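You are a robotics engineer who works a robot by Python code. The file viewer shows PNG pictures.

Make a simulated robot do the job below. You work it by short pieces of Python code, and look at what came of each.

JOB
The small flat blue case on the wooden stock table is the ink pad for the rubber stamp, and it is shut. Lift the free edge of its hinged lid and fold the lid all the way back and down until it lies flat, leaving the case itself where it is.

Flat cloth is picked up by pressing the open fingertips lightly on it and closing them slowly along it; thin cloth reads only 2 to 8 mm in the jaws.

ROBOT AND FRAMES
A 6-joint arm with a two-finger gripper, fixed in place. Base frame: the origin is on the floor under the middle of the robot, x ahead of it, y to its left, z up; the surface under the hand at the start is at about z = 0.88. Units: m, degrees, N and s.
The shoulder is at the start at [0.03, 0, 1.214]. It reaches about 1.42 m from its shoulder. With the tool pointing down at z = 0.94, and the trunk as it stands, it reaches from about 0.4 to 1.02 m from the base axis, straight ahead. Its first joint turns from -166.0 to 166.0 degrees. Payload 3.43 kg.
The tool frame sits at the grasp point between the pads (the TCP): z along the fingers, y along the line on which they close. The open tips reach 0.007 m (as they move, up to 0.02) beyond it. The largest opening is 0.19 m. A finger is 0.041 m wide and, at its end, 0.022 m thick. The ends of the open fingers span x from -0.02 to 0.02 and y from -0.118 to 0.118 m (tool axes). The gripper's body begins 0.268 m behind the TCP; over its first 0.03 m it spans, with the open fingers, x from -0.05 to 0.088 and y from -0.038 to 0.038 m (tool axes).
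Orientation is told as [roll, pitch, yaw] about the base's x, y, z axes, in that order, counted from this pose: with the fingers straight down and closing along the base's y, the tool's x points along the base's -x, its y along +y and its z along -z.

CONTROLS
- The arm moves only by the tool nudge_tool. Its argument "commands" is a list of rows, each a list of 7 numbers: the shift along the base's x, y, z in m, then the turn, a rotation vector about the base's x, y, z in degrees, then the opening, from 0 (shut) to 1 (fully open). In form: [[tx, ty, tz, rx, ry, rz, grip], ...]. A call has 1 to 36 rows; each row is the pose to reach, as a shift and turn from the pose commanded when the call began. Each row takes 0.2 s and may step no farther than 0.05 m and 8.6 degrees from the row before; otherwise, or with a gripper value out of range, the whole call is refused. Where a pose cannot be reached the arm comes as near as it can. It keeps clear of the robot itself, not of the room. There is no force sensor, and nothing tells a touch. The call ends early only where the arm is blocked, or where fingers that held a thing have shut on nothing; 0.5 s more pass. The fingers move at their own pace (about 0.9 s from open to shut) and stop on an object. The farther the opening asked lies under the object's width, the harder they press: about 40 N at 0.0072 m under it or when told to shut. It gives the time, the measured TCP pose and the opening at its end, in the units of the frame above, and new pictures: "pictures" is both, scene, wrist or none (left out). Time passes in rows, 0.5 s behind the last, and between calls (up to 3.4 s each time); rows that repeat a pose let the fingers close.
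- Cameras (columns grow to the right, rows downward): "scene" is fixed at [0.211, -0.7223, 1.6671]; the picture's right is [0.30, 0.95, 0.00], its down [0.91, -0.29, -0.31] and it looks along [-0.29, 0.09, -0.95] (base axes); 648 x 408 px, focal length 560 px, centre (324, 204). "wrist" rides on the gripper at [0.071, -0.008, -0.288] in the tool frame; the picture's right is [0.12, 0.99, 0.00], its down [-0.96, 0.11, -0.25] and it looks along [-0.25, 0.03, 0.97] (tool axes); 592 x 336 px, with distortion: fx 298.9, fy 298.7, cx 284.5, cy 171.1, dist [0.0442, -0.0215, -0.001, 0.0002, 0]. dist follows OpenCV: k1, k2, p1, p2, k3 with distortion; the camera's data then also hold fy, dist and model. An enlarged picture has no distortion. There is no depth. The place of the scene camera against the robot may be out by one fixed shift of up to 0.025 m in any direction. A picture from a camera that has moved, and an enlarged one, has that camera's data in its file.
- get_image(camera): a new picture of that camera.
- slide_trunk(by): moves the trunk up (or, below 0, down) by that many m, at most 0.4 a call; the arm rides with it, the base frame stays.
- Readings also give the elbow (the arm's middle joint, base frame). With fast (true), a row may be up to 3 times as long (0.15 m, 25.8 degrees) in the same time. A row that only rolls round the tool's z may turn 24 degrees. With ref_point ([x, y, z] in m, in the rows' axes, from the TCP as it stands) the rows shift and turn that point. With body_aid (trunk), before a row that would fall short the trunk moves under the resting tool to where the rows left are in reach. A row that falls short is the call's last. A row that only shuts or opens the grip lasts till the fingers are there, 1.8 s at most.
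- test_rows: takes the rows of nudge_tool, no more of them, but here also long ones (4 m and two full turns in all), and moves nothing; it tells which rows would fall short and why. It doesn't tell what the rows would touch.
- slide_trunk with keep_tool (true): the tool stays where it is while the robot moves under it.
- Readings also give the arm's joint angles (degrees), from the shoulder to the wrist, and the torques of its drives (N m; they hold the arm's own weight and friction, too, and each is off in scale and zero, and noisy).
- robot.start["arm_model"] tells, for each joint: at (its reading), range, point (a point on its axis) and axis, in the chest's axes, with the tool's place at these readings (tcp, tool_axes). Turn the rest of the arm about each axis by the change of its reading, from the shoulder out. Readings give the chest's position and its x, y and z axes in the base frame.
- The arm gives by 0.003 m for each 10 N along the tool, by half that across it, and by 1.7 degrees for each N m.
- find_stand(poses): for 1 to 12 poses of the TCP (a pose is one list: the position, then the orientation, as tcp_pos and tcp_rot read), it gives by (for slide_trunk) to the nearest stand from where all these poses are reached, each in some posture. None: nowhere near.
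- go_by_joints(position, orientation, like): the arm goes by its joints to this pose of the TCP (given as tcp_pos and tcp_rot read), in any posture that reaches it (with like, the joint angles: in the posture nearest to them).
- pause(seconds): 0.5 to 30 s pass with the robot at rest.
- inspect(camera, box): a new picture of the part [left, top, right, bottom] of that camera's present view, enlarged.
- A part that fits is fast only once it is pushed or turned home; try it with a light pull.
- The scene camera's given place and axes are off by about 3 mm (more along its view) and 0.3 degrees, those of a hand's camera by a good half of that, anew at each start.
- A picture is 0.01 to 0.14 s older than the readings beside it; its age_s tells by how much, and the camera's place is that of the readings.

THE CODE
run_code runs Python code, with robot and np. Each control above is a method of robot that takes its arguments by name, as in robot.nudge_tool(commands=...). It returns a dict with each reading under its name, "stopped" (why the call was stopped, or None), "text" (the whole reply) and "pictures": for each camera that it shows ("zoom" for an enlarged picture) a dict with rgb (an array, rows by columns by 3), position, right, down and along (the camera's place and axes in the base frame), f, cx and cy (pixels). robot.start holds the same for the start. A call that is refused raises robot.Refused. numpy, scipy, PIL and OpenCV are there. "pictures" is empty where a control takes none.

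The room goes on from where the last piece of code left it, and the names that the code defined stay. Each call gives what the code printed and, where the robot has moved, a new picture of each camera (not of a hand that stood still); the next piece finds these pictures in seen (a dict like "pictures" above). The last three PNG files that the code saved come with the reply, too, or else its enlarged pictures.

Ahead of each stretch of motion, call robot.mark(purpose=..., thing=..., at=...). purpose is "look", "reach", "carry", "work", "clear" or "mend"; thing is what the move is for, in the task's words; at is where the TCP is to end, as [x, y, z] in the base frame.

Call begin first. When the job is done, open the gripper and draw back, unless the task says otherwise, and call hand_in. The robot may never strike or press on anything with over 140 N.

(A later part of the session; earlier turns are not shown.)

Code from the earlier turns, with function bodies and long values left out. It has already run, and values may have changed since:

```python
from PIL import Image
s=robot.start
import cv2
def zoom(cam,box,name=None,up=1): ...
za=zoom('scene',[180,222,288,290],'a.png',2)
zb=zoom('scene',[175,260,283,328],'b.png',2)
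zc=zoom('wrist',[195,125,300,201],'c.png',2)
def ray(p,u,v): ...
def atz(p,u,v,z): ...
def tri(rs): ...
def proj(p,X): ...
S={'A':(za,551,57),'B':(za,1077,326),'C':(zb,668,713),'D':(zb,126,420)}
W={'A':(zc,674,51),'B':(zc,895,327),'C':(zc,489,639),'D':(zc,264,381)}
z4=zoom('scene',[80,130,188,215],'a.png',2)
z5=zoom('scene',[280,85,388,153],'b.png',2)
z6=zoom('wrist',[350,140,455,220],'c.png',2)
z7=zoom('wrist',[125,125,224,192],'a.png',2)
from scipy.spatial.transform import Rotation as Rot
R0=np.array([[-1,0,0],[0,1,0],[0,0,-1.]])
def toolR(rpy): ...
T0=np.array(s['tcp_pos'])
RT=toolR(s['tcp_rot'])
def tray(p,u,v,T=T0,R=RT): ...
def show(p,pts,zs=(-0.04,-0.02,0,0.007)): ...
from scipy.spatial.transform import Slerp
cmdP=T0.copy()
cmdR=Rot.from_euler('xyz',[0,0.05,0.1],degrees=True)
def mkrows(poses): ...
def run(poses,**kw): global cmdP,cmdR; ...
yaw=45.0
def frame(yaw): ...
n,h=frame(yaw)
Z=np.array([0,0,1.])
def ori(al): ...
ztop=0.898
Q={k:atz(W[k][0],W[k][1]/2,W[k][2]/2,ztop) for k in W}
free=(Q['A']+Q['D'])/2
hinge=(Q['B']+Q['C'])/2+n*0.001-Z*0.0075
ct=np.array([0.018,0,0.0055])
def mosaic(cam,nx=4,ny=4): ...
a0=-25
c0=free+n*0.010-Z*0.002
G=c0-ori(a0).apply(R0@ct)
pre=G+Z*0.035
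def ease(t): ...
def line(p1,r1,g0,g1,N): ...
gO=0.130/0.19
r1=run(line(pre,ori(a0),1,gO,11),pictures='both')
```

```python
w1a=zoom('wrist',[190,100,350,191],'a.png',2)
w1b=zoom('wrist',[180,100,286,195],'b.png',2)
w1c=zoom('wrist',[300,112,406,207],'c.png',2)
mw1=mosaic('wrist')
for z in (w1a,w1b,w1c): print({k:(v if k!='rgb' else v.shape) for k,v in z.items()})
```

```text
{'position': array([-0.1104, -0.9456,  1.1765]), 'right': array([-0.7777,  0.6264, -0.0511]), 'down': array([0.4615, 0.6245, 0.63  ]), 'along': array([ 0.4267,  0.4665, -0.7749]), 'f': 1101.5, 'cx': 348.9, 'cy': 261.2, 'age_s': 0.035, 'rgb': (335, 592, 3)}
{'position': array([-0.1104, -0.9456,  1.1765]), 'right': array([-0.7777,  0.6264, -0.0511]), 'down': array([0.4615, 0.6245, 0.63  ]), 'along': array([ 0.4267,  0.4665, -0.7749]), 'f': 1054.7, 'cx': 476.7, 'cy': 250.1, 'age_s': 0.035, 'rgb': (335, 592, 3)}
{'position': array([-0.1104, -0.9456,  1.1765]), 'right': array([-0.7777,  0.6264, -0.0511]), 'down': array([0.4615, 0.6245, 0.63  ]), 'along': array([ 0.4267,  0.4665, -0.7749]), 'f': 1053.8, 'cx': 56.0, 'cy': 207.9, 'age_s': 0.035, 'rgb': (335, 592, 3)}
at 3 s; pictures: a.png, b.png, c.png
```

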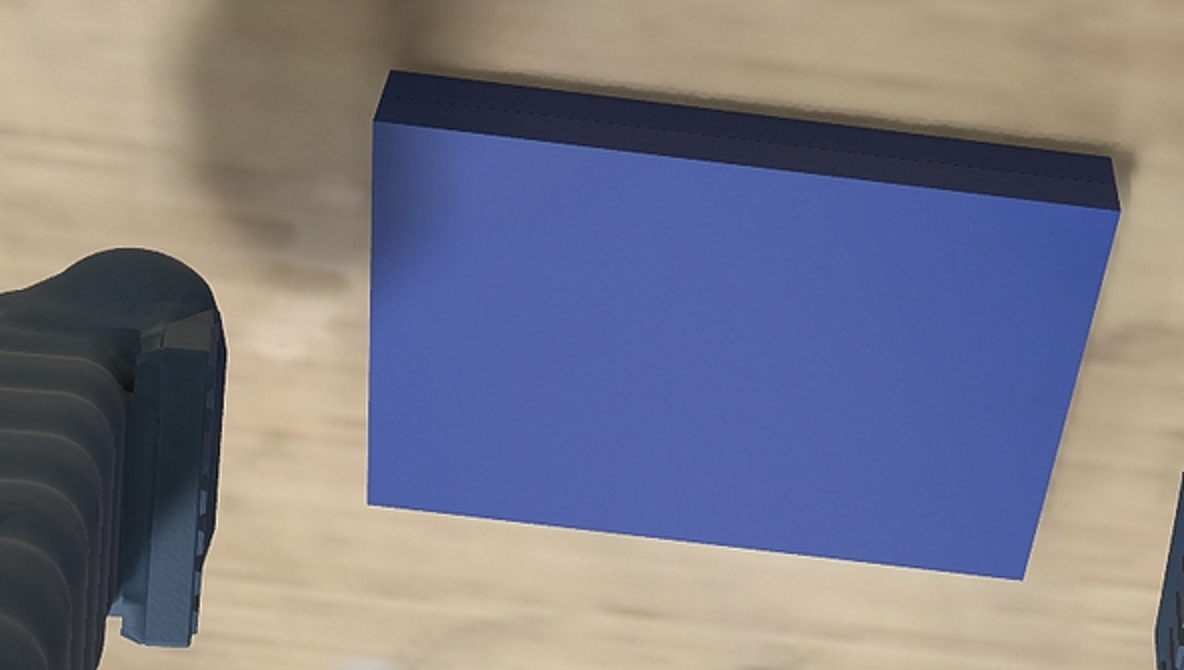

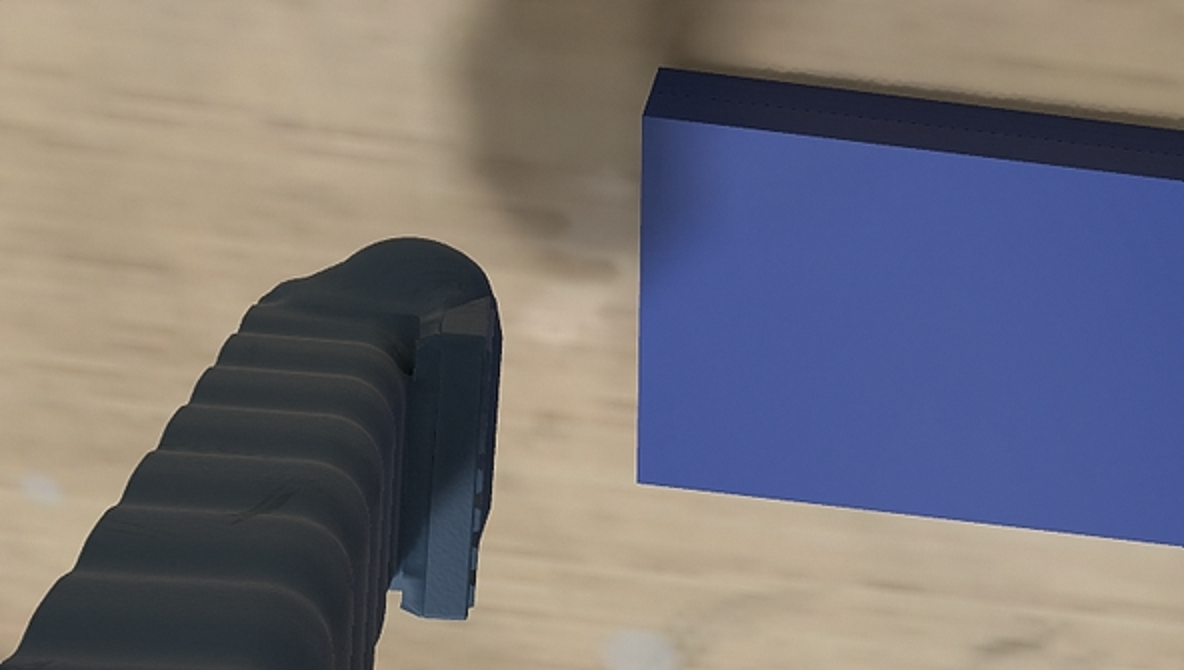

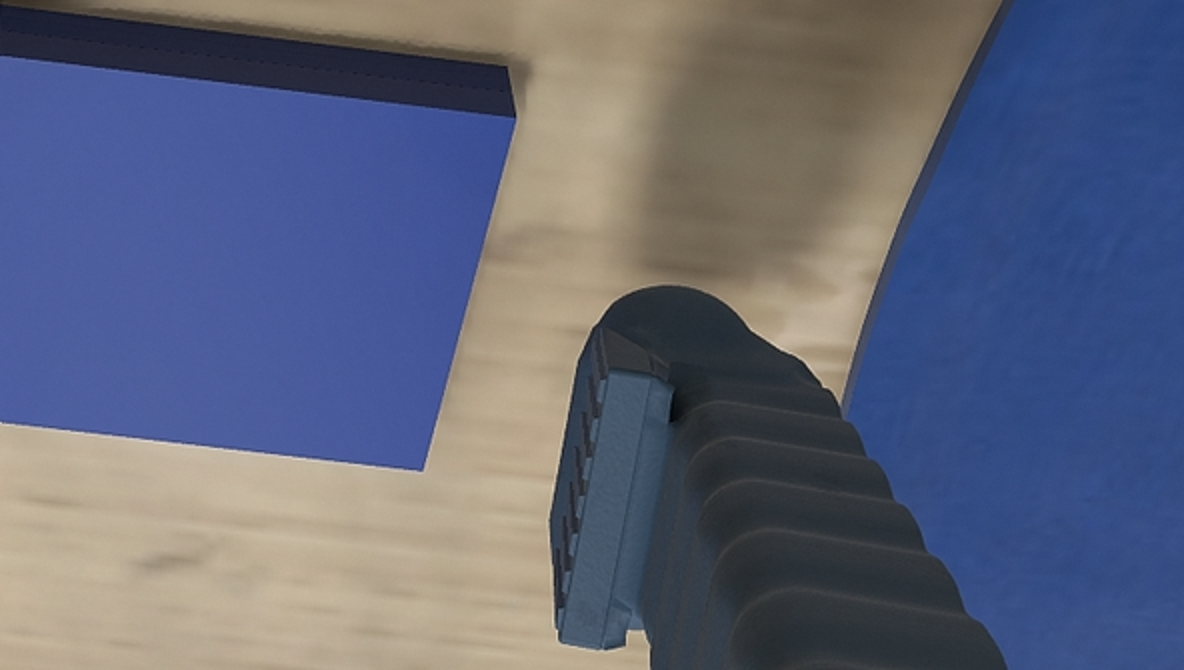

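```python
s1a=zoom('scene',[180,178,288,246],'a.png',2)
s1b=zoom('scene',[135,275,243,343],'b.png',2)
w1d=zoom('wrist',[235,95,347,150])
Image.fromarray(np.clip(w1d['rgb'].astype(float)*2.5,0,255).astype('uint8')).resize((1184,670),Image.BICUBIC).save('c.png')
```

```text
at 3 s; pictures: a.png, b.png, c.png
```

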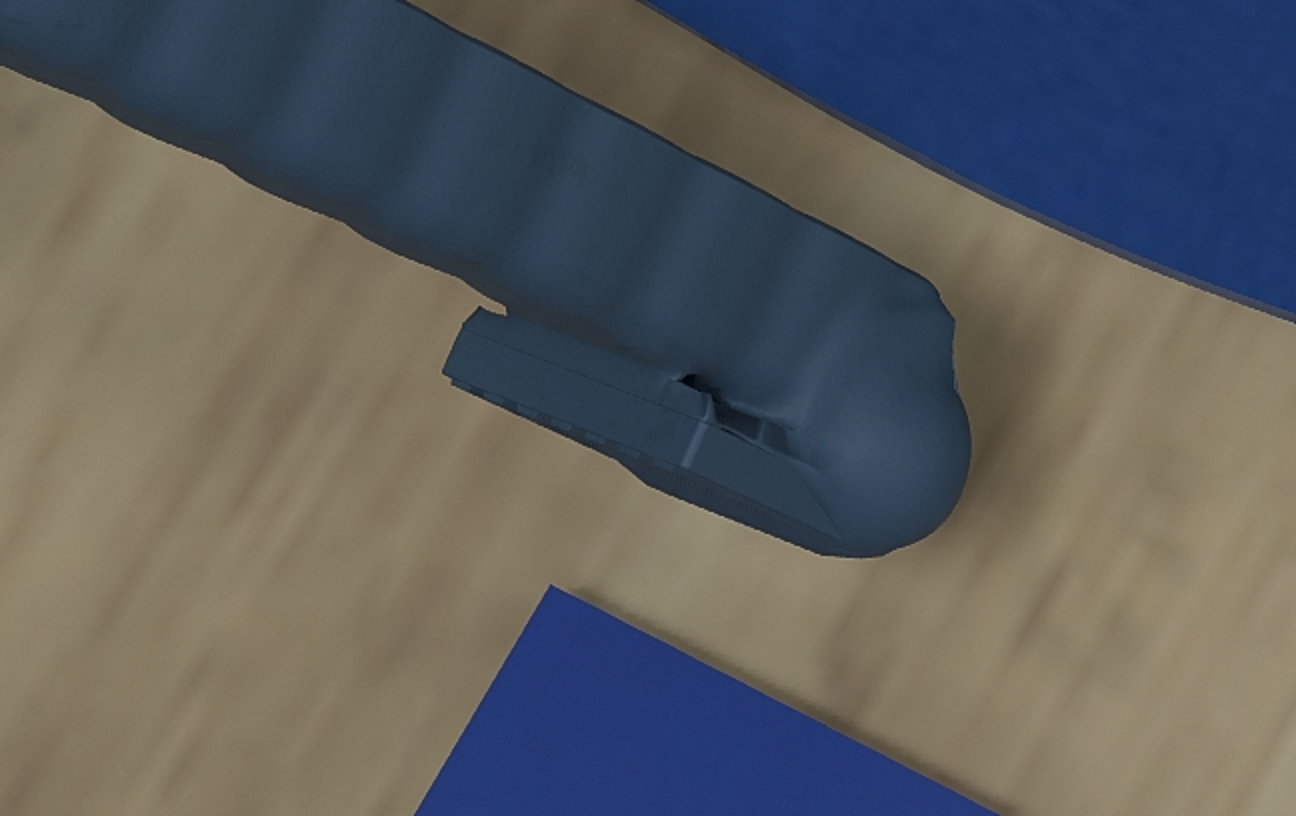

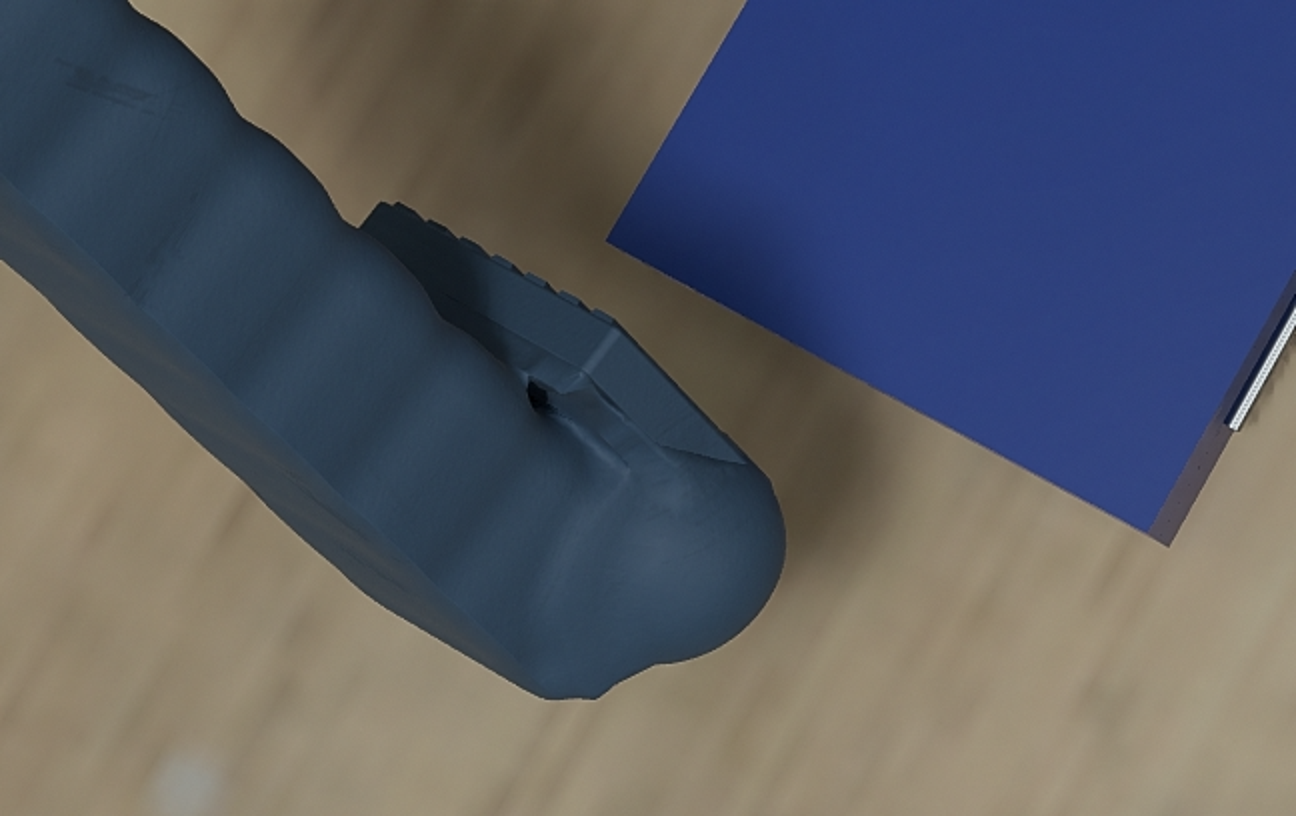

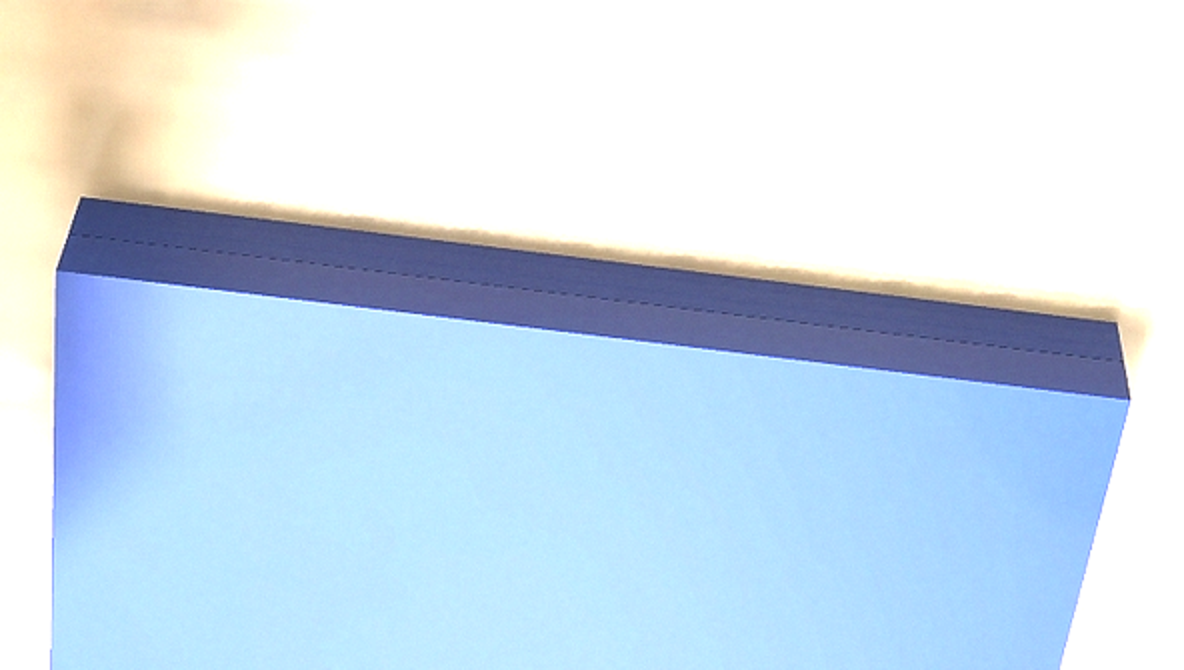

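```python
from scipy.optimize import least_squares
T1=np.array(r1['tcp_pos']);RT1=toolR(r1['tcp_rot'])
poses_=[(T0,RT),(T1,RT1)]
obs=[]  # (cam, poseidx, pic, feature, u, v)
for k in S: obs.append(('s',0,S[k][0],k,S[k][1],S[k][2]))
for k in W: obs.append(('w',0,W[k][0],k,W[k][1],W[k][2]))
obs+=[('s',0,za,'b',1090,355),('s',0,zb,'c',689,727)]
obs+=[('w',1,w1a,k,u,v) for k,(u,v) in {'D':(374,121),'A':(1120,211),'B':(1023.5,580),'C':(367,504),'d':(391,70),'a':(1111,157)}.items()]
# pad proximal corners: (sx,sy)
obs+=[('w',0,z7,(1,-1),702,202),('w',0,z7,(-1,-1),688,614),('w',0,z6,(1,1),460,245),('w',0,z6,(-1,1),392,575),
      ('s',0,z4,(-1,-1),746,514),('s',0,z4,(1,-1),670,186),('s',0,z5,(-1,1),494,566),
      ('w',1,w1b,(1,-1),485,336),('w',1,w1b,(-1,-1),467,619),('w',1,w1c,(1,1),609,370),('w',1,w1c,(-1,1),560,643),
      ('s',1,s1a,(1,1),442,373),('s',1,s1a,(-1,1),687,467),('s',1,s1b,(1,-1),382,202),('s',1,s1b,(-1,-1),615,328)]
def model(x):
    N=len(poses_)
    d=dict(ss=x[0:3],sr=x[3:6],ws=x[6:9],wr=x[9:12],case=x[12:19],hw=x[19],pp=x[20:20+8*N].reshape(N,8))
    return d
def casept(c,k):
    nn,hh=frame(c[3]);sn,sh={'A':(-1,1),'B':(1,1),'C':(1,-1),'D':(-1,-1)}[k.upper()]
    return c[:3]+nn*sn*c[5]/2+hh*sh*c[4]/2-(Z*c[6] if k.islower() else 0)
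def fixcam(d,cam,i,p):
    q=dict(p)
    if cam=='s':
        M=Rot.from_rotvec(d['sr'],degrees=True).as_matrix();q['position']=p['position']+d['ss']
    else:
        T,R=poses_[i];Mp=Rot.from_rotvec(d['pp'][i,3:6],degrees=True).as_matrix()
        M=Mp@Rot.from_rotvec(R@d['wr'],degrees=True).as_matrix()
        q['position']=T+d['pp'][i,:3]+Mp@(p['position']-T+R@d['ws'])
    for a in ('right','down','along'): q[a]=M@p[a]
    return q
def res(x):
    d=model(x);o=[]
    for cam,i,p,k,u,v in obs:
        if isinstance(k,str): X=casept(d['case'],k);sg=1.0
        else:
            T,R=poses_[i];X=T+d['pp'][i,:3]+Rot.from_rotvec(d['pp'][i,3:6],degrees=True).apply(R@np.array([k[0]*d['hw'],k[1]*d['pp'][i,6],d['pp'][i,7]]));sg=2.5
        o+=list((proj(fixcam(d,cam,i,p),X)*2-[u,v])/sg)
    o+=list(d['ss']/0.015)+list(d['sr']/0.3)+list(d['ws']/0.002)+list(d['wr']/0.18)+list(d['pp'][:,:3].ravel()/0.0008)+list(d['pp'][:,3:6].ravel()/0.08)
    return np.array(o)
x0=np.r_[np.zeros(12),0.02,-0.8,0.898,45,0.11,0.072,0.015,0.0186,np.zeros(6),0.0875,-0.033,np.zeros(6),0.06,-0.025]
def fit(x0):
    f=least_squares(res,x0,x_scale='jac');sd=np.sqrt(np.diag(np.linalg.inv(f.jac.T@f.jac)))
    print(f.cost);print(model(f.x));print('sd',model(sd)['case']);print(f.fun[:2*len(obs)].round(1));return f.x
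xf=fit(x0)
for k in 'ABCD':
    print(k,tri([ray(p,u/2,v/2) for cam,i,p,kk,u,v in obs if cam=='w' and kk==k]))
```

```text
24.414616484804156
{'ss': array([-0.0002,  0.0079,  0.0019]), 'sr': array([-0.0869,  0.4571,  0.1863]), 'ws': array([ 0.002 , -0.0007, -0.0002]), 'wr': array([-0.0366, -0.0036, -0.2429]), 'case': array([ 0.0214, -0.7989,  0.8924, 45.2629,  0.1105,  0.0723,  0.0157]), 'hw': np.float64(0.018878141255042145), 'pp': array([[ 0.0003, -0.0001,  0.    ,  0.0204, -0.0685, -0.0131,  0.0894,
        -0.0277],
       [-0.0003,  0.0001, -0.    , -0.0176,  0.0197,  0.001 ,  0.0621,
        -0.0248]])}
sd [0.0008 0.0007 0.0022 0.081  0.0005 0.0004 0.0003]
[-0.4  0.3  0.5 -0.4 -0.5 -1.9  0.3  0.7 -0.4  0.8  0.8 -0.2  0.3  0.1
 -0.5 -0.3 -0.   1.2  0.4 -0.2 -1.  -0.6  1.2 -0.1 -0.4 -0.   0.1 -0.3
 -0.8 -0.1  0.3  0.6  1.8  2.3  0.9  0.1  0.9  0.6  0.3 -0.6 -0.2  0.8
 -0.5  0.1  0.9 -0.5 -0.7 -1.1 -1.5 -1.2 -0.6 -0.9 -1.7 -0.2 -0.   0.1
  0.   0.6 -2.1 -0.7  0.5  0.4]
A (array([-0.0423, -0.7852,  0.8953]), [np.float64(0.0002590713093914719), np.float64(0.00025907130939147114)])
B (array([ 0.0084, -0.7345,  0.8956]), [np.float64(8.244038812643803e-06), np.float64(8.244038812620016e-06)])
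C (array([ 0.0859, -0.812 ,  0.8955]), [np.float64(5.449280674312179e-05), np.float64(5.4492806743130164e-05)])
D (array([ 0.0352, -0.8627,  0.8956]), [np.float64(0.00011419666539271231), np.float64(0.00011419666539264248)])
at 3 s; pictures: none, as the robot has not moved
```

```python
def patches(items,name,rad=30,k=5,gain=2.2):
    ims=[]
    for p,u,v in items:
        M=np.array([[k,0,rad*k-k*(u/2-0.5)],[0,k,rad*k-k*(v/2-0.5)]],float)
        im=cv2.warpAffine(p['rgb'],M,(2*rad*k,2*rad*k),flags=cv2.INTER_CUBIC)
        im=np.clip(im*gain,0,255).astype('uint8')
        cv2.drawMarker(im,(rad*k,rad*k),(255,0,0),cv2.MARKER_CROSS,8,1);ims.append(im)
    while len(ims)%4: ims.append(ims[0]*0)
    Image.fromarray(np.vstack([np.hstack(ims[i:i+4]) for i in range(0,len(ims),4)])).save(name)
patches([(z4,750,636),(z5,598,680),(z7,708,145),(z6,452,192),(s1b,745,463),(s1a,838,538),(w1b,492,296),(w1c,603,325)],'a.png')
patches([(p,u,v) for cam,i,p,k,u,v in obs if not isinstance(k,str)],'b.png')
res0=res
def res(x): return np.r_[res0(x),(x[16]-0.110)/0.0001,(x[17]-0.072)/0.0001]
xg=fit(xf)
```

```text
24.86354982397607
{'ss': array([-0.0015,  0.0077, -0.0001]), 'sr': array([-0.1006,  0.4423,  0.1891]), 'ws': array([ 0.0017, -0.0006,  0.0003]), 'wr': array([-0.0261,  0.0022, -0.2402]), 'case': array([ 0.0212, -0.7989,  0.8936, 45.2607,  0.11  ,  0.072 ,  0.0156]), 'hw': np.float64(0.018794881000965886), 'pp': array([[ 0.0003, -0.0004, -0.0003,  0.0192, -0.0594, -0.0146,  0.089 ,
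        -0.0282],
       [-0.0003,  0.0003,  0.0003, -0.0157,  0.0148,  0.0004,  0.0618,
        -0.0254]])}
sd [0.0007 0.0007 0.0017 0.081  0.0001 0.0001 0.0002]
[-0.4  0.3  0.5 -0.3 -0.4 -2.   0.3  0.7 -0.5  0.9  0.6 -0.1  0.4  0.
 -0.4 -0.4 -0.   1.3  0.5 -0.3 -1.1 -0.6  1.2 -0.1 -0.4  0.1  0.1 -0.2
 -0.8 -0.1  0.3  0.6  1.8  2.3  1.   0.1  0.9  0.6  0.3 -0.6 -0.2  0.8
 -0.5  0.   1.  -0.5 -0.7 -1.1 -1.5 -1.2 -0.6 -0.9 -1.7 -0.2 -0.   0.2
 -0.   0.7 -2.1 -0.7  0.5  0.4]
at 3 s; pictures: a.png, b.png
```

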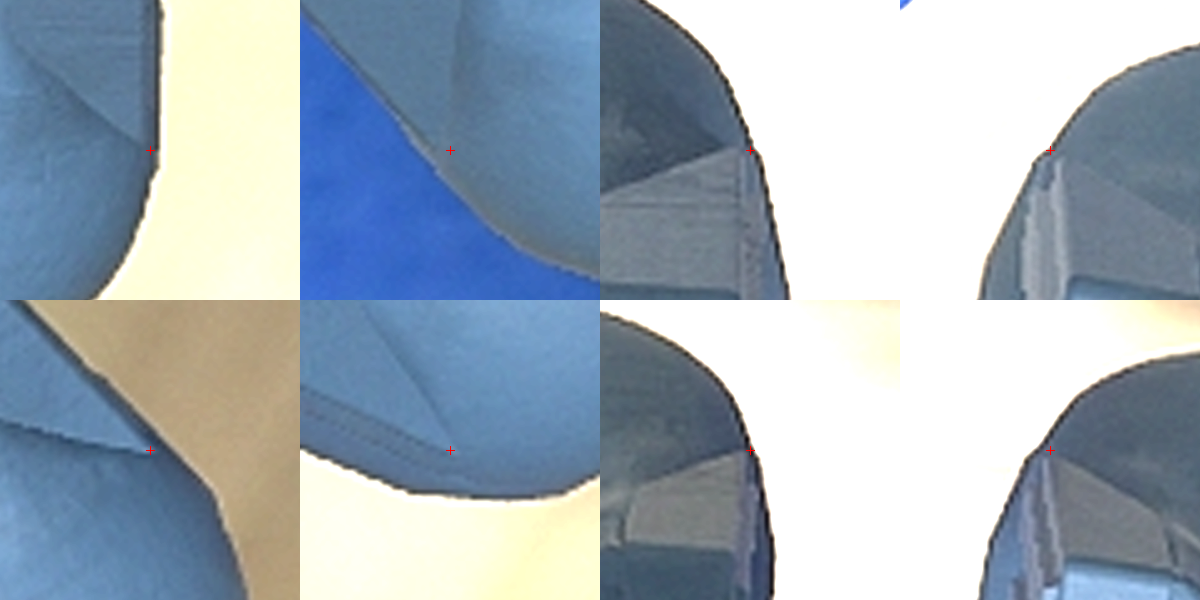

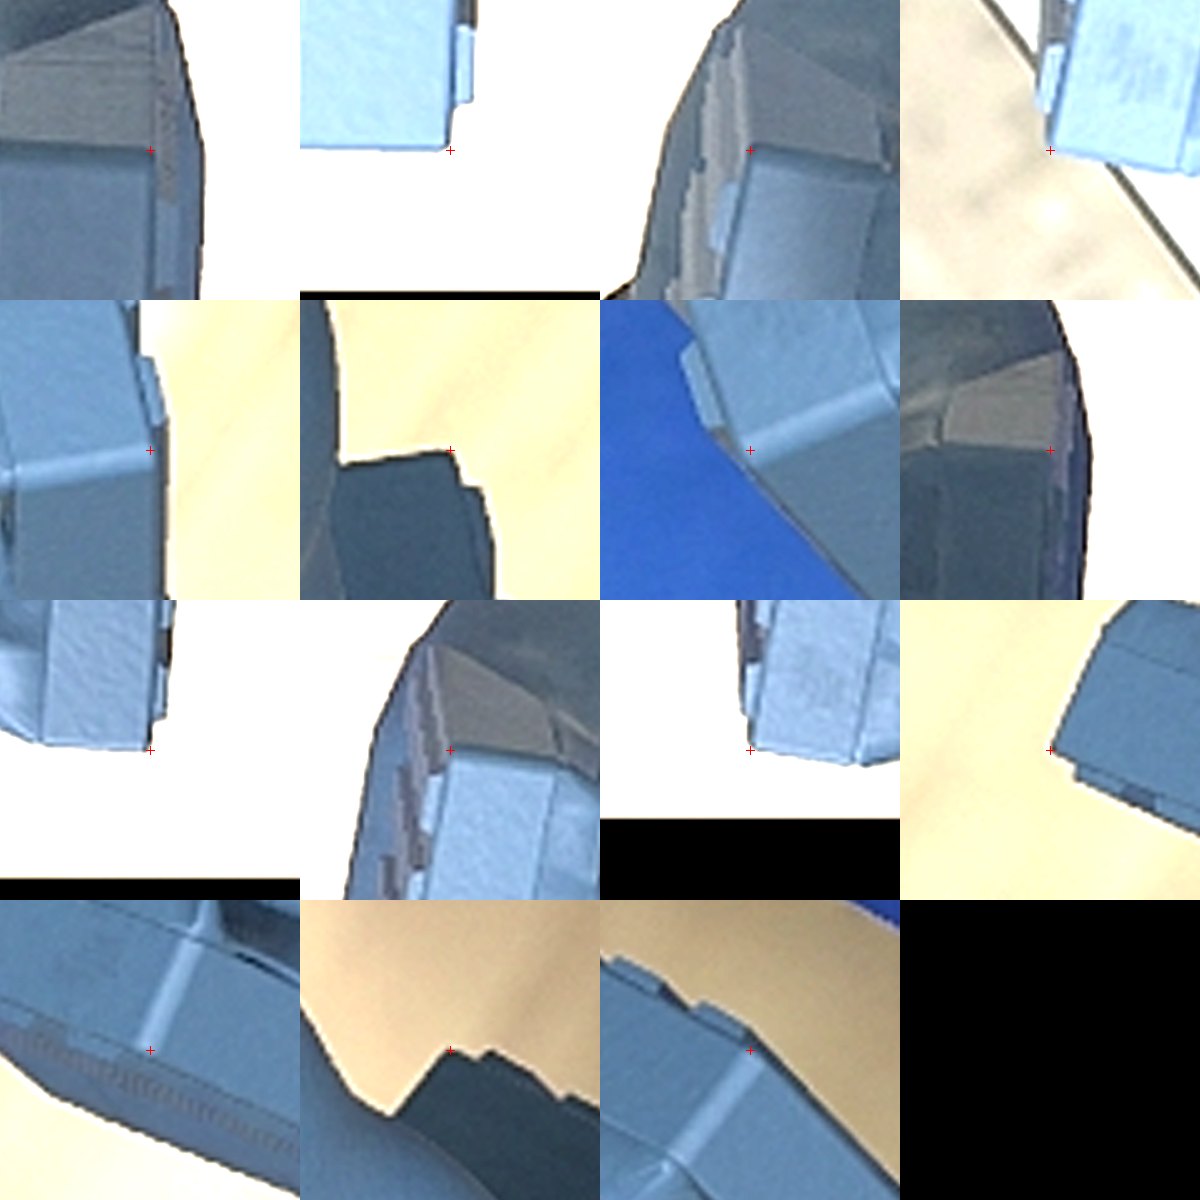

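```python
far=[('s',0,z4,(-1,-1),748,637),('s',0,z5,(-1,1),599,684),('w',0,z7,(1,-1),703,143),('w',0,z6,(1,1),455,193),
     ('s',1,s1b,(-1,-1),746,464),('s',1,s1a,(-1,1),840,540),('w',1,w1b,(1,-1),489,296),('w',1,w1c,(1,1),603,327)]
ball=[('s',1,s1b,(-1,-1),u,v) for u,v in [(786,545),(771,483),(770,605),(720,652)]]+[('s',1,s1a,(-1,1),u,v) for u,v in [(971,445),(950,515),(880,556)]]+\
     [('w',1,w1b,(1,-1),u,v) for u,v in [(412,237),(470,258),(360,250)]]+[('w',1,w1c,(1,1),u,v) for u,v in [(670,285),(620,299),(730,307)]]
def toolpt(d,i,q):
    T,R=poses_[i];return T+d['pp'][i,:3]+Rot.from_rotvec(d['pp'][i,3:6],degrees=True).apply(R@np.array(q))
for fixL in (0,1):
  def res2(y):
    x=y[:36];e=y[36:];d=model(x);o=list(res(x) if fixL else res0(x))
    for cam,i,p,k,u,v in far:
        X=toolpt(d,i,[k[0]*e[0],k[1]*e[1+2*i],e[2+2*i]])
        o+=list((proj(fixcam(d,cam,i,p),X)*2-[u,v])/2.5)
    for cam,i,p,k,u,v in ball:
        X=toolpt(d,i,[k[0]*e[5],k[1]*e[6],e[7]]);oo,dd=ray(fixcam(d,cam,i,p),u/2,v/2)
        o.append((np.linalg.norm(np.cross(X-oo,dd))-e[8])/0.0005)
    return np.array(o)
  f=least_squares(res2,np.r_[xg,0.018,0.095,-0.005,0.066,0.003,0.012,0.076,0.004,0.012],x_scale='jac')
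  print(f.cost,model(f.x[:36]),f.x[36:]);print(f.fun[-29:].round(1))
```

```text
31.914690113506975 {'ss': array([0.0007, 0.0076, 0.0023]), 'sr': array([-0.0652,  0.5083,  0.1398]), 'ws': array([ 0.0023, -0.0008, -0.0002]), 'wr': array([-0.0572, -0.0236, -0.2152]), 'case': array([ 0.0214, -0.7988,  0.8922, 45.2301,  0.1106,  0.0723,  0.0157]), 'hw': np.float64(0.0189110123214154), 'pp': array([[ 0.0002, -0.0001,  0.    ,  0.0188, -0.0801, -0.0361,  0.0896,
        -0.0272],
       [-0.0002,  0.0001, -0.    , -0.0125,  0.0311,  0.0274,  0.0621,
        -0.0247]])} [0.019  0.0987 0.0021 0.0677 0.0038 0.0131 0.0789 0.0068 0.0123]
[-0.4  0.6  0.3 -0.4  1.6  0.7  0.8  0.2 -0.8 -0.   0.1  0.3 -0.6 -1.2
 -1.  -0.3  0.4  0.6  0.7  0.5 -0.5 -0.6 -0.9 -0.8  0.2 -0.8  0.3 -0.
  1. ]
32.54335940569832 {'ss': array([-0.0007,  0.0073, -0.0001]), 'sr': array([-0.0783,  0.4933,  0.1432]), 'ws': array([ 0.0018, -0.0007,  0.0004]), 'wr': array([-0.0482, -0.0152, -0.2131]), 'case': array([ 0.0211, -0.7989,  0.8936, 45.2284,  0.11  ,  0.072 ,  0.0156]), 'hw': np.float64(0.01881087024171561), 'pp': array([[ 0.0003, -0.0004, -0.0004,  0.0171, -0.0699, -0.0377,  0.0891,
        -0.0279],
       [-0.0003,  0.0004,  0.0004, -0.0107,  0.0252,  0.0265,  0.0618,
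        -0.0254]])} [0.0189 0.0982 0.0012 0.0673 0.0029 0.013  0.0785 0.0059 0.0122]
[-0.5  0.6  0.4 -0.5  1.7  0.7  0.8  0.2 -0.8 -0.   0.1  0.3 -0.7 -1.3
 -1.  -0.3  0.4  0.6  0.7  0.5 -0.4 -0.6 -1.  -0.8  0.2 -0.8  0.3  0.
  0.9]
at 3 s; pictures: none, as the robot has not moved
```

```python
def camR(p): return Rot.from_matrix(np.c_[p['right'],p['down'],p['along']])
cams=[zc,w1a]
ms=[Rot.from_matrix(R).inv()*camR(p) for (T,R),p in zip([(T0,RT),(T1,RT1)],cams)]
print([(R.T@(p['position']-T)) for (T,R),p in zip([(T0,RT),(T1,RT1)],cams)],(ms[0].inv()*ms[1]).as_rotvec(degrees=True))
print([camR(p).inv().apply(T-p['position']) for (T,R),p in zip([(T0,RT),(T1,RT1)],cams)])
mount=Rot.concatenate(ms).mean()
poses_=[(T,(camR(p)*mount.inv()).as_matrix()) for T,p in zip((T0,T1),cams)]
for fixL in (0,1):
  f=least_squares(res2,f.x,x_scale='jac')
  print(f.cost,model(f.x[:36]),f.x[36:]);print(f.fun.round(1))
  d=model(f.x[:36]);print('case - tcp',d['case'][:3]-toolpt(d,1,[0,0,0]),'ball above lid',toolpt(d,1,[f.x[41],0,f.x[43]])[2]-d['case'][2])
```

```text
[array([ 0.0714, -0.0087, -0.2884]), array([ 0.0697, -0.008 , -0.2883])] [ 0.1251  0.0351 -0.236 ]
[array([ 0.0004, -0.0025,  0.2972]), array([-0.0002, -0.0036,  0.2967])]
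27.673790925661468 {'ss': array([0.0005, 0.0074, 0.0023]), 'sr': array([-0.0668,  0.4908,  0.1105]), 'ws': array([ 0.0022, -0.0007, -0.0003]), 'wr': array([-0.0488, -0.018 , -0.1733]), 'case': array([ 0.0214, -0.7989,  0.8923, 45.193 ,  0.1106,  0.0723,  0.0157]), 'hw': np.float64(0.018890670575005823), 'pp': array([[ 0.0003, -0.0001, -0.    ,  0.0211, -0.0738, -0.005 ,  0.0895,
        -0.0274],
       [-0.0003,  0.0001,  0.    , -0.0273,  0.0121, -0.0011,  0.0621,
        -0.0247]])} [0.019  0.0987 0.0018 0.0677 0.0037 0.013  0.0789 0.0067 0.0123]
[-0.3  0.4  0.5 -0.4 -0.4 -2.1  0.4  0.7 -0.3  0.7  0.9 -0.1  0.3  0.2
 -0.7 -0.3 -0.1  1.3  0.4 -0.2 -1.1 -0.6  1.3 -0.1 -0.4 -0.1  0.  -0.2
 -0.9 -0.1  0.3  0.6  1.7  1.9  0.7 -0.3  1.   0.9  0.3 -0.4 -0.2  0.5
 -0.3 -0.   0.9 -0.3 -1.  -0.2 -1.4 -0.4 -0.6 -1.3 -1.4 -0.6 -0.5  0.1
 -0.2  0.1 -1.7 -0.3  1.3  0.4  0.   0.5  0.2 -0.2  1.6  0.4  1.1 -0.3
 -0.1 -0.3 -0.1 -1.   0.3 -0.1 -0.  -0.3  0.1  0.   0.3 -0.9 -0.1 -0.3
  0.2 -0.  -0.6  0.3  0.3 -0.1  1.7  0.3  0.9  0.8 -0.4  0.  -0.1  0.1
 -0.9 -0.7 -1.1 -0.9  0.3  0.5  0.5  0.3 -0.3 -0.4 -0.8 -0.4  0.6 -0.5
 -0.1 -0.3  0.6]
case - tcp [ 0.007   0.0106 -0.052 ] ball above lid 0.040496139066022674
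28.27440768490114 {'ss': array([-0.001 ,  0.0072, -0.    ]), 'sr': array([-0.0798,  0.4755,  0.1137]), 'ws': array([ 0.0018, -0.0006,  0.0003]), 'wr': array([-0.0398, -0.0094, -0.171 ]), 'case': array([ 0.0211, -0.7989,  0.8937, 45.1912,  0.11  ,  0.072 ,  0.0156]), 'hw': np.float64(0.018792898971821022), 'pp': array([[ 0.0003, -0.0004, -0.0004,  0.0196, -0.0636, -0.0066,  0.0891,
        -0.0281],
       [-0.0003,  0.0004,  0.0004, -0.0255,  0.0061, -0.002 ,  0.0618,
        -0.0255]])} [0.0189 0.0982 0.001  0.0673 0.0029 0.0129 0.0785 0.0058 0.0123]
[-0.4  0.4  0.5 -0.3 -0.4 -2.1  0.4  0.6 -0.4  0.8  0.8 -0.1  0.3  0.1
 -0.5 -0.4 -0.1  1.3  0.5 -0.3 -1.1 -0.6  1.3 -0.2 -0.4  0.   0.  -0.2
 -0.9 -0.1  0.3  0.6  1.8  1.9  0.7 -0.3  1.   0.9  0.3 -0.3 -0.2  0.6
 -0.3 -0.1  0.9 -0.4 -1.  -0.2 -1.4 -0.4 -0.6 -1.3 -1.4 -0.6 -0.5  0.1
 -0.3  0.2 -1.6 -0.3  1.3  0.4 -0.1  0.5 -0.  -0.3  1.6  0.4  0.9 -0.3
  0.2 -0.2 -0.1 -0.9  0.4 -0.5 -0.5 -0.4  0.5  0.5  0.2 -0.8 -0.1 -0.3
  0.1 -0.   0.3 -0.1 -0.6  0.3  0.4 -0.2  1.8  0.3  0.9  0.8 -0.4  0.
 -0.2  0.1 -0.9 -0.7 -1.  -0.9  0.3  0.5  0.5  0.3 -0.3 -0.4 -0.8 -0.4
  0.6 -0.5 -0.1 -0.3  0.6]
case - tcp [ 0.0067  0.0103 -0.051 ] ball above lid 0.04027341459358058
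at 3 s; pictures: none, as the robot has not moved
```

```python
yaw=45.2; n,h=frame(yaw)
G=cmdP+h*0.0025-n*0.0055-Z*0.0395
robot.mark(purpose='reach',thing='lid of the ink pad',at=G.tolist())
r2=run(line(G,ori(a0),gO,0.122/0.19,5),pictures='both')
w2a=zoom('wrist',[200,120,370,216],'a.png',2)
s2a=zoom('scene',[180,195,288,263],'b.png',2)
s2b=zoom('scene',[140,265,248,333],'c.png',2)
```

```text
time: 4.6
tcp_pos: [0.0061, -0.8101, 0.906]
tcp_rot: [0.0, -25.2, 44.9]
gripper_width: 0.1245
joint angles: [99.0, 64.8, 0.0, 49.2, 14.6, 86.9, -147.4]
joint torques: [1.08, -72.98, 1.54, -16.82, 0.35, 0.9, 0.24]
elbow: [-0.0539, -0.5274, 1.417]
joints allow a turn about the tool's z of: [320.0, -20.0]
trunk travel left (down, up): [-0.191, 0.249]
chest position: [-0.0002, -0.0001, 1.2133]
chest axes: [[1.0, 0.0003, 0.0001], [-0.0003, 1.0, 0.0002], [-0.0001, -0.0002, 1.0]]
cmd [ 0.0072 -0.8088  0.9041] [  0.  -25.   45.2]
at 5 s; pictures: scene, wrist, a.png, b.png, c.png
```

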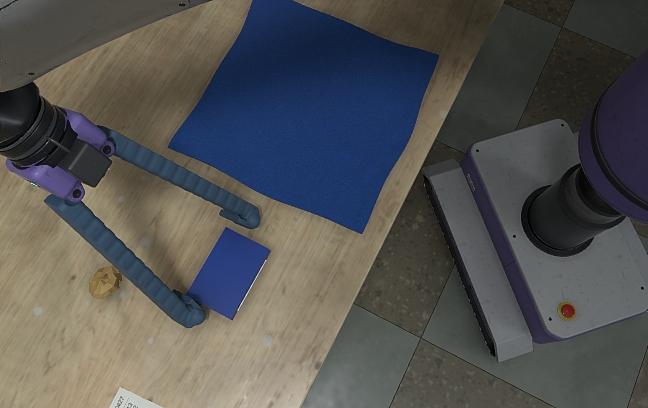

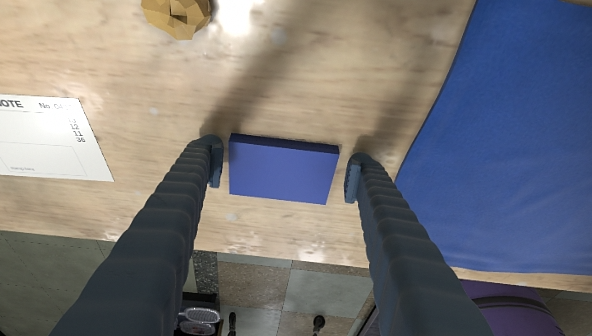

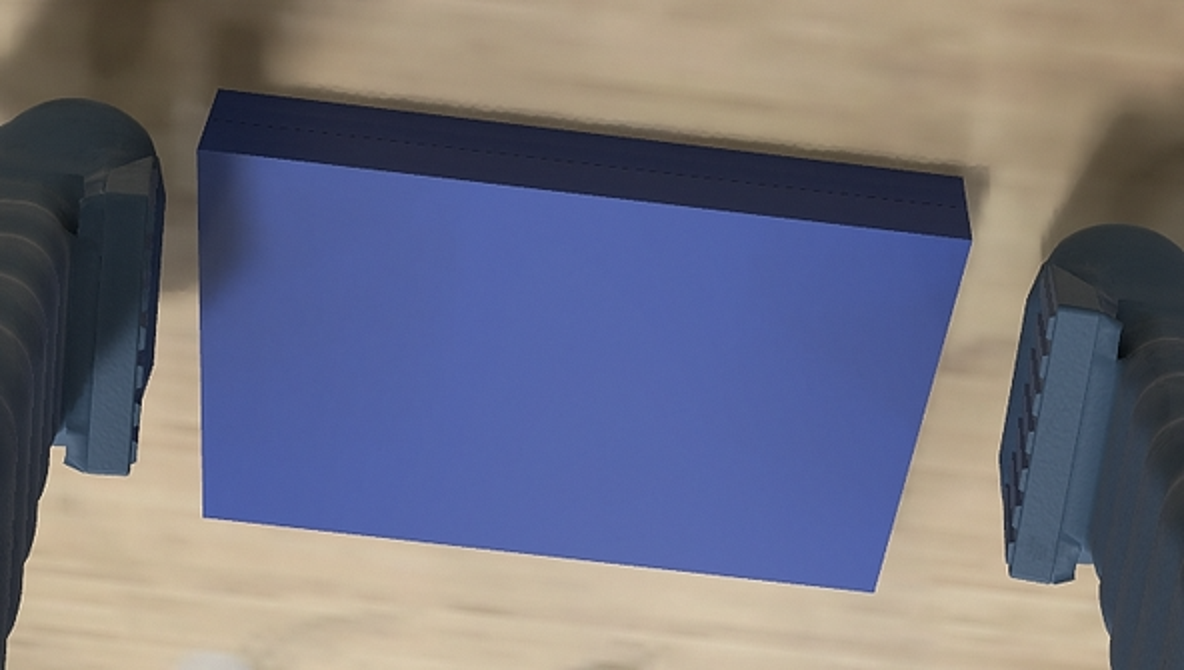

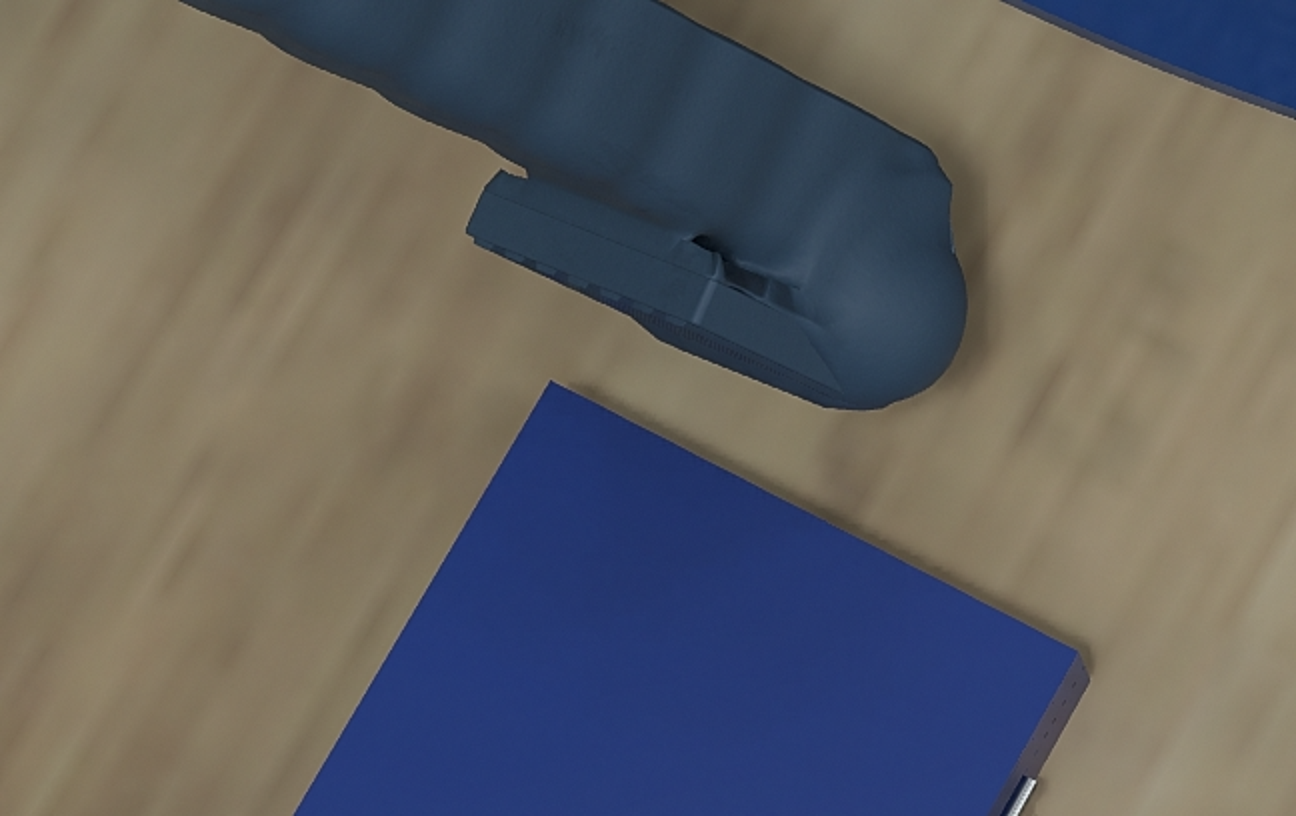

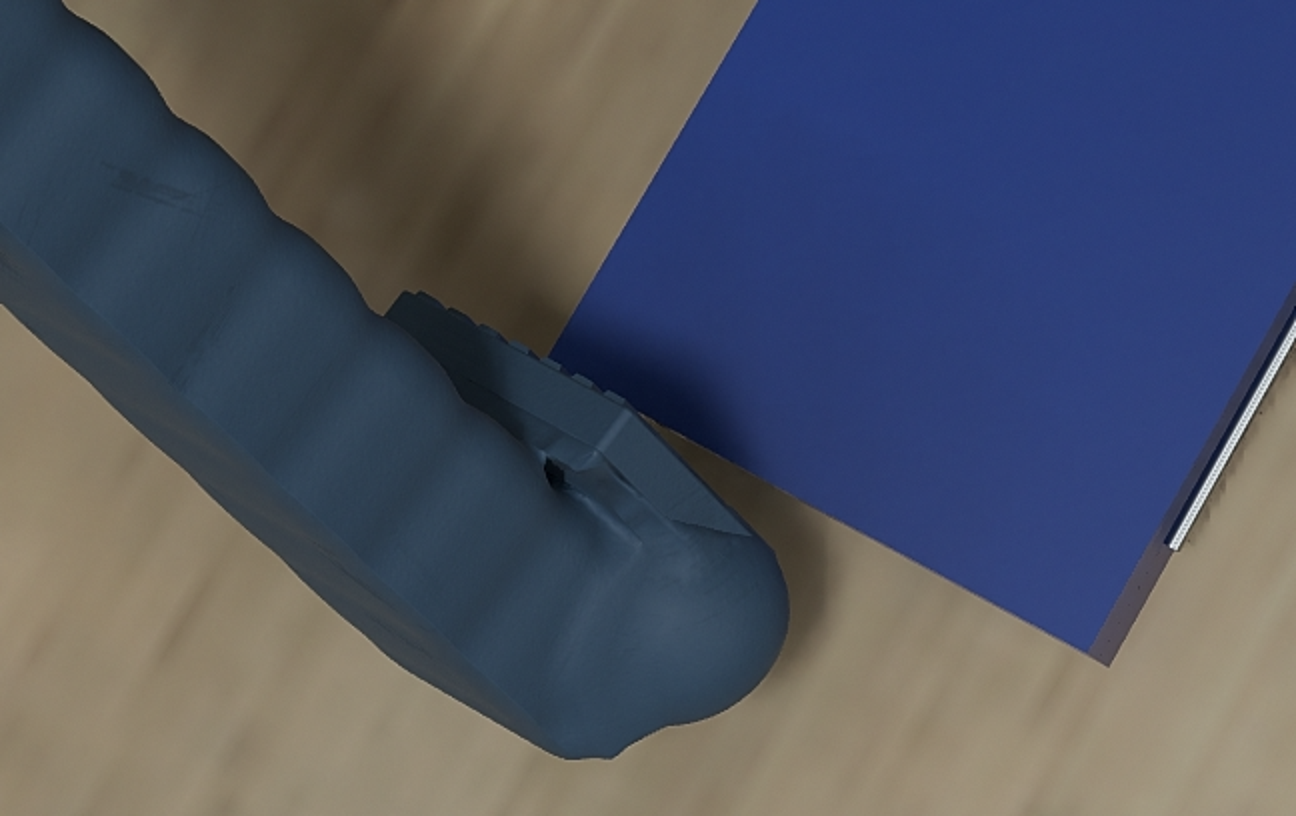

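```python
T2=np.array(r2['tcp_pos'])
poses_=[(T,(camR(p)*mount.inv()).as_matrix()) for T,p in zip((T0,T1,T2),(zc,w1a,w2a))]
# tool place from the camera's own place, so that hand and camera stay rigid
off=np.array([0.0001,-0.003,0.297])
poses_=[(p['position']+camR(p).apply(off),R) for (T,R),p in zip(poses_,(zc,w1a,w2a))]
print([p[0] for p in poses_])
obs+=[('w',2,w2a,k,u,v) for k,(u,v) in {'D':(197.5,150),'A':(971.5,240),'B':(875,592),'C':(202.5,516.5),'d':(218,89),'a':(963,177.5),(1,-1):(148,196),(-1,-1):(129,475),(1,1):(1058,305),(-1,1):(1010,577)}.items()]
obs+=[('s',2,s2a,(1,1),466,231),('s',2,s2a,(-1,1),697,322),('s',2,s2b,(1,-1),406,292),('s',2,s2b,(-1,-1),625,408)]
far+=[('s',2,s2b,(-1,-1),751,535),('s',2,s2a,(-1,1),842,391),('w',2,w2a,(1,-1),152,156),('w',2,w2a,(1,1),1053,265)]
ball+=[('s',2,s2b,(-1,-1),u,v) for u,v in [(790,610),(775,552),(775,668),(730,711)]]+[('s',2,s2a,(-1,1),u,v) for u,v in [(967,305),(947,370),(880,408)]]+[('w',2,w2a,(1,-1),80,98),('w',2,w2a,(1,1),1118,224)]
def res3(y,fixL):
    N=len(poses_);x=y[:20+8*N];e=y[20+8*N:];d=model(x);o=list(res(x) if fixL else res0(x))
    for cam,i,p,k,u,v in far:
        X=toolpt(d,i,[k[0]*e[0],k[1]*e[5+2*i],e[6+2*i]])
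        o+=list((proj(fixcam(d,cam,i,p),X)*2-[u,v])/2.5)
    for cam,i,p,k,u,v in ball:
        X=toolpt(d,i,[k[0]*e[1],k[1]*(e[5+2*i]+e[2]),e[6+2*i]+e[3]]);oo,dd=ray(fixcam(d,cam,i,p),u/2,v/2)
        o.append((np.linalg.norm(np.cross(X-oo,dd))-e[4])/0.0005)
    return np.array(o)
y0=np.r_[f.x[:36],np.zeros(6),0.059,-0.025,0.019,0.013,0.011,0.003,0.012,0.098,0.001,0.067,0.003,0.064,0.004]
for fixL in (0,1):
    f3=least_squares(res3,y0,x_scale='jac',args=(fixL,));d=model(f3.x[:44]);e=f3.x[44:]
    print(f3.cost,d,e)
    B=np.array([n,h,Z])
    print('tcp',toolpt(d,2,[0,0,0]),'case - tcp (n,h,z)',B@(d['case'][:3]-toolpt(d,2,[0,0,0])),'ball-case',B@(toolpt(d,2,[e[1],0,e[10]+e[3]])-d['case'][:3]))
    print('moved',B@(toolpt(d,2,[0,0,0])-toolpt(d,1,[0,0,0])))
    print('rot',(Rot.from_rotvec(d['pp'][2,3:6],degrees=True)*Rot.from_matrix(poses_[2][1]@R0.T)).as_euler('xyz',degrees=True))
```

```text
[array([-0.04  , -0.7359,  1.1359]), array([ 0.0148, -0.8089,  0.9445]), array([ 0.0072, -0.8101,  0.9042])]
18.596338858789576 {'ss': array([-0.0078,  0.0071,  0.0026]), 'sr': array([-0.0792, -0.0525,  0.1328]), 'ws': array([ 0.0005, -0.0001, -0.0011]), 'wr': array([ 0.0456,  0.1453, -0.1409]), 'case': array([ 0.0213, -0.7992,  0.8939, 45.1475,  0.1102,  0.072 ,  0.0158]), 'hw': np.float64(0.018597852103004842), 'pp': array([[ 0.0007, -0.0001, -0.0001,  0.0073,  0.0107, -0.0019,  0.0881,
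        -0.0326],
       [-0.0003, -0.0001, -0.0001, -0.0219, -0.0052, -0.0264,  0.0618,
        -0.0268],
       [-0.0005,  0.0002,  0.0001,  0.0198, -0.0317,  0.0266,  0.0589,
        -0.027 ]])} [ 0.0187  0.0131  0.0111  0.0026  0.0122  0.0973 -0.0031  0.0674  0.0018
  0.0642  0.0016]
tcp [ 0.0067 -0.8099  0.9044] case - tcp (n,h,z) [ 0.018  -0.0028 -0.0105] ball-case [-0.028   0.0028  0.0011]
moved [-0.0062  0.0049 -0.04  ]
rot [  0.0667 -25.1654  44.9282]
19.111002301709807 {'ss': array([-0.0082,  0.0071,  0.0018]), 'sr': array([-0.0888, -0.0599,  0.1356]), 'ws': array([ 0.0005, -0.    , -0.0009]), 'wr': array([ 0.0525,  0.1337, -0.1389]), 'case': array([ 0.0213, -0.7992,  0.8942, 45.1463,  0.11  ,  0.0719,  0.0157]), 'hw': np.float64(0.018572754868173134), 'pp': array([[ 0.0007, -0.0002, -0.0002,  0.006 ,  0.0185, -0.0027,  0.0879,
        -0.0327],
       [-0.0003, -0.    , -0.    , -0.0199, -0.0101, -0.0266,  0.0617,
        -0.027 ],
       [-0.0004,  0.0002,  0.0002,  0.0234, -0.0354,  0.0267,  0.0589,
        -0.0272]])} [ 0.0187  0.0131  0.0111  0.0026  0.0122  0.0972 -0.0033  0.0673  0.0017
  0.0641  0.0014]
tcp [ 0.0067 -0.8099  0.9045] case - tcp (n,h,z) [ 0.0178 -0.0028 -0.0103] ball-case [-0.0279  0.0028  0.0011]
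moved [-0.0062  0.0049 -0.04  ]
rot [  0.0666 -25.1705  44.9283]
at 5 s; pictures: none, as the robot has not moved
```

```python
G2=cmdP-h*0.002-Z*0.001
gH=0.106/0.19
robot.mark(purpose='reach',thing='lid of the ink pad',at=G2.tolist())
r3=run([(G2,ori(a0),0.117/0.19),(G2,ori(a0),0.112/0.19),(G2,ori(a0),gH)],pictures='both')
w3a=zoom('wrist',[200,120,370,216],'a.png',2)
s3a=zoom('scene',[180,195,288,263],'b.png',2)
s3b=zoom('scene',[140,265,248,333],'c.png',2)
def tcpcam(p): return p['position']+camR(p).apply(off),Rot.from_matrix((camR(p)*mount.inv()).as_matrix()@R0.T).as_euler('xyz',degrees=True)
print(tcpcam(w3a))
```

```text
time: 5.8
tcp_pos: [0.0086, -0.8122, 0.9048]
tcp_rot: [0.0, -25.3, 45.2]
gripper_width: 0.1099
joint angles: [98.9, 65.2, 0.0, 48.4, 14.5, 87.3, -147.4]
joint torques: [-0.56, -71.99, 2.86, -18.07, 0.27, 0.98, 0.47]
elbow: [-0.0519, -0.5264, 1.4122]
joints allow a turn about the tool's z of: [320.0, -20.0]
trunk travel left (down, up): [-0.191, 0.249]
chest position: [-0.0003, -0.0, 1.2133]
chest axes: [[1.0, 0.0002, 0.0002], [-0.0002, 1.0, 0.0002], [-0.0002, -0.0002, 1.0]]
cmd [ 0.0086 -0.8102  0.9031] [ -0.  -25.   45.2]
(array([ 0.0079, -0.8116,  0.9042]), array([ -0.0247, -25.0902,  45.3809]))
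at 6 s; pictures: scene, wrist, a.png, b.png, c.png
```

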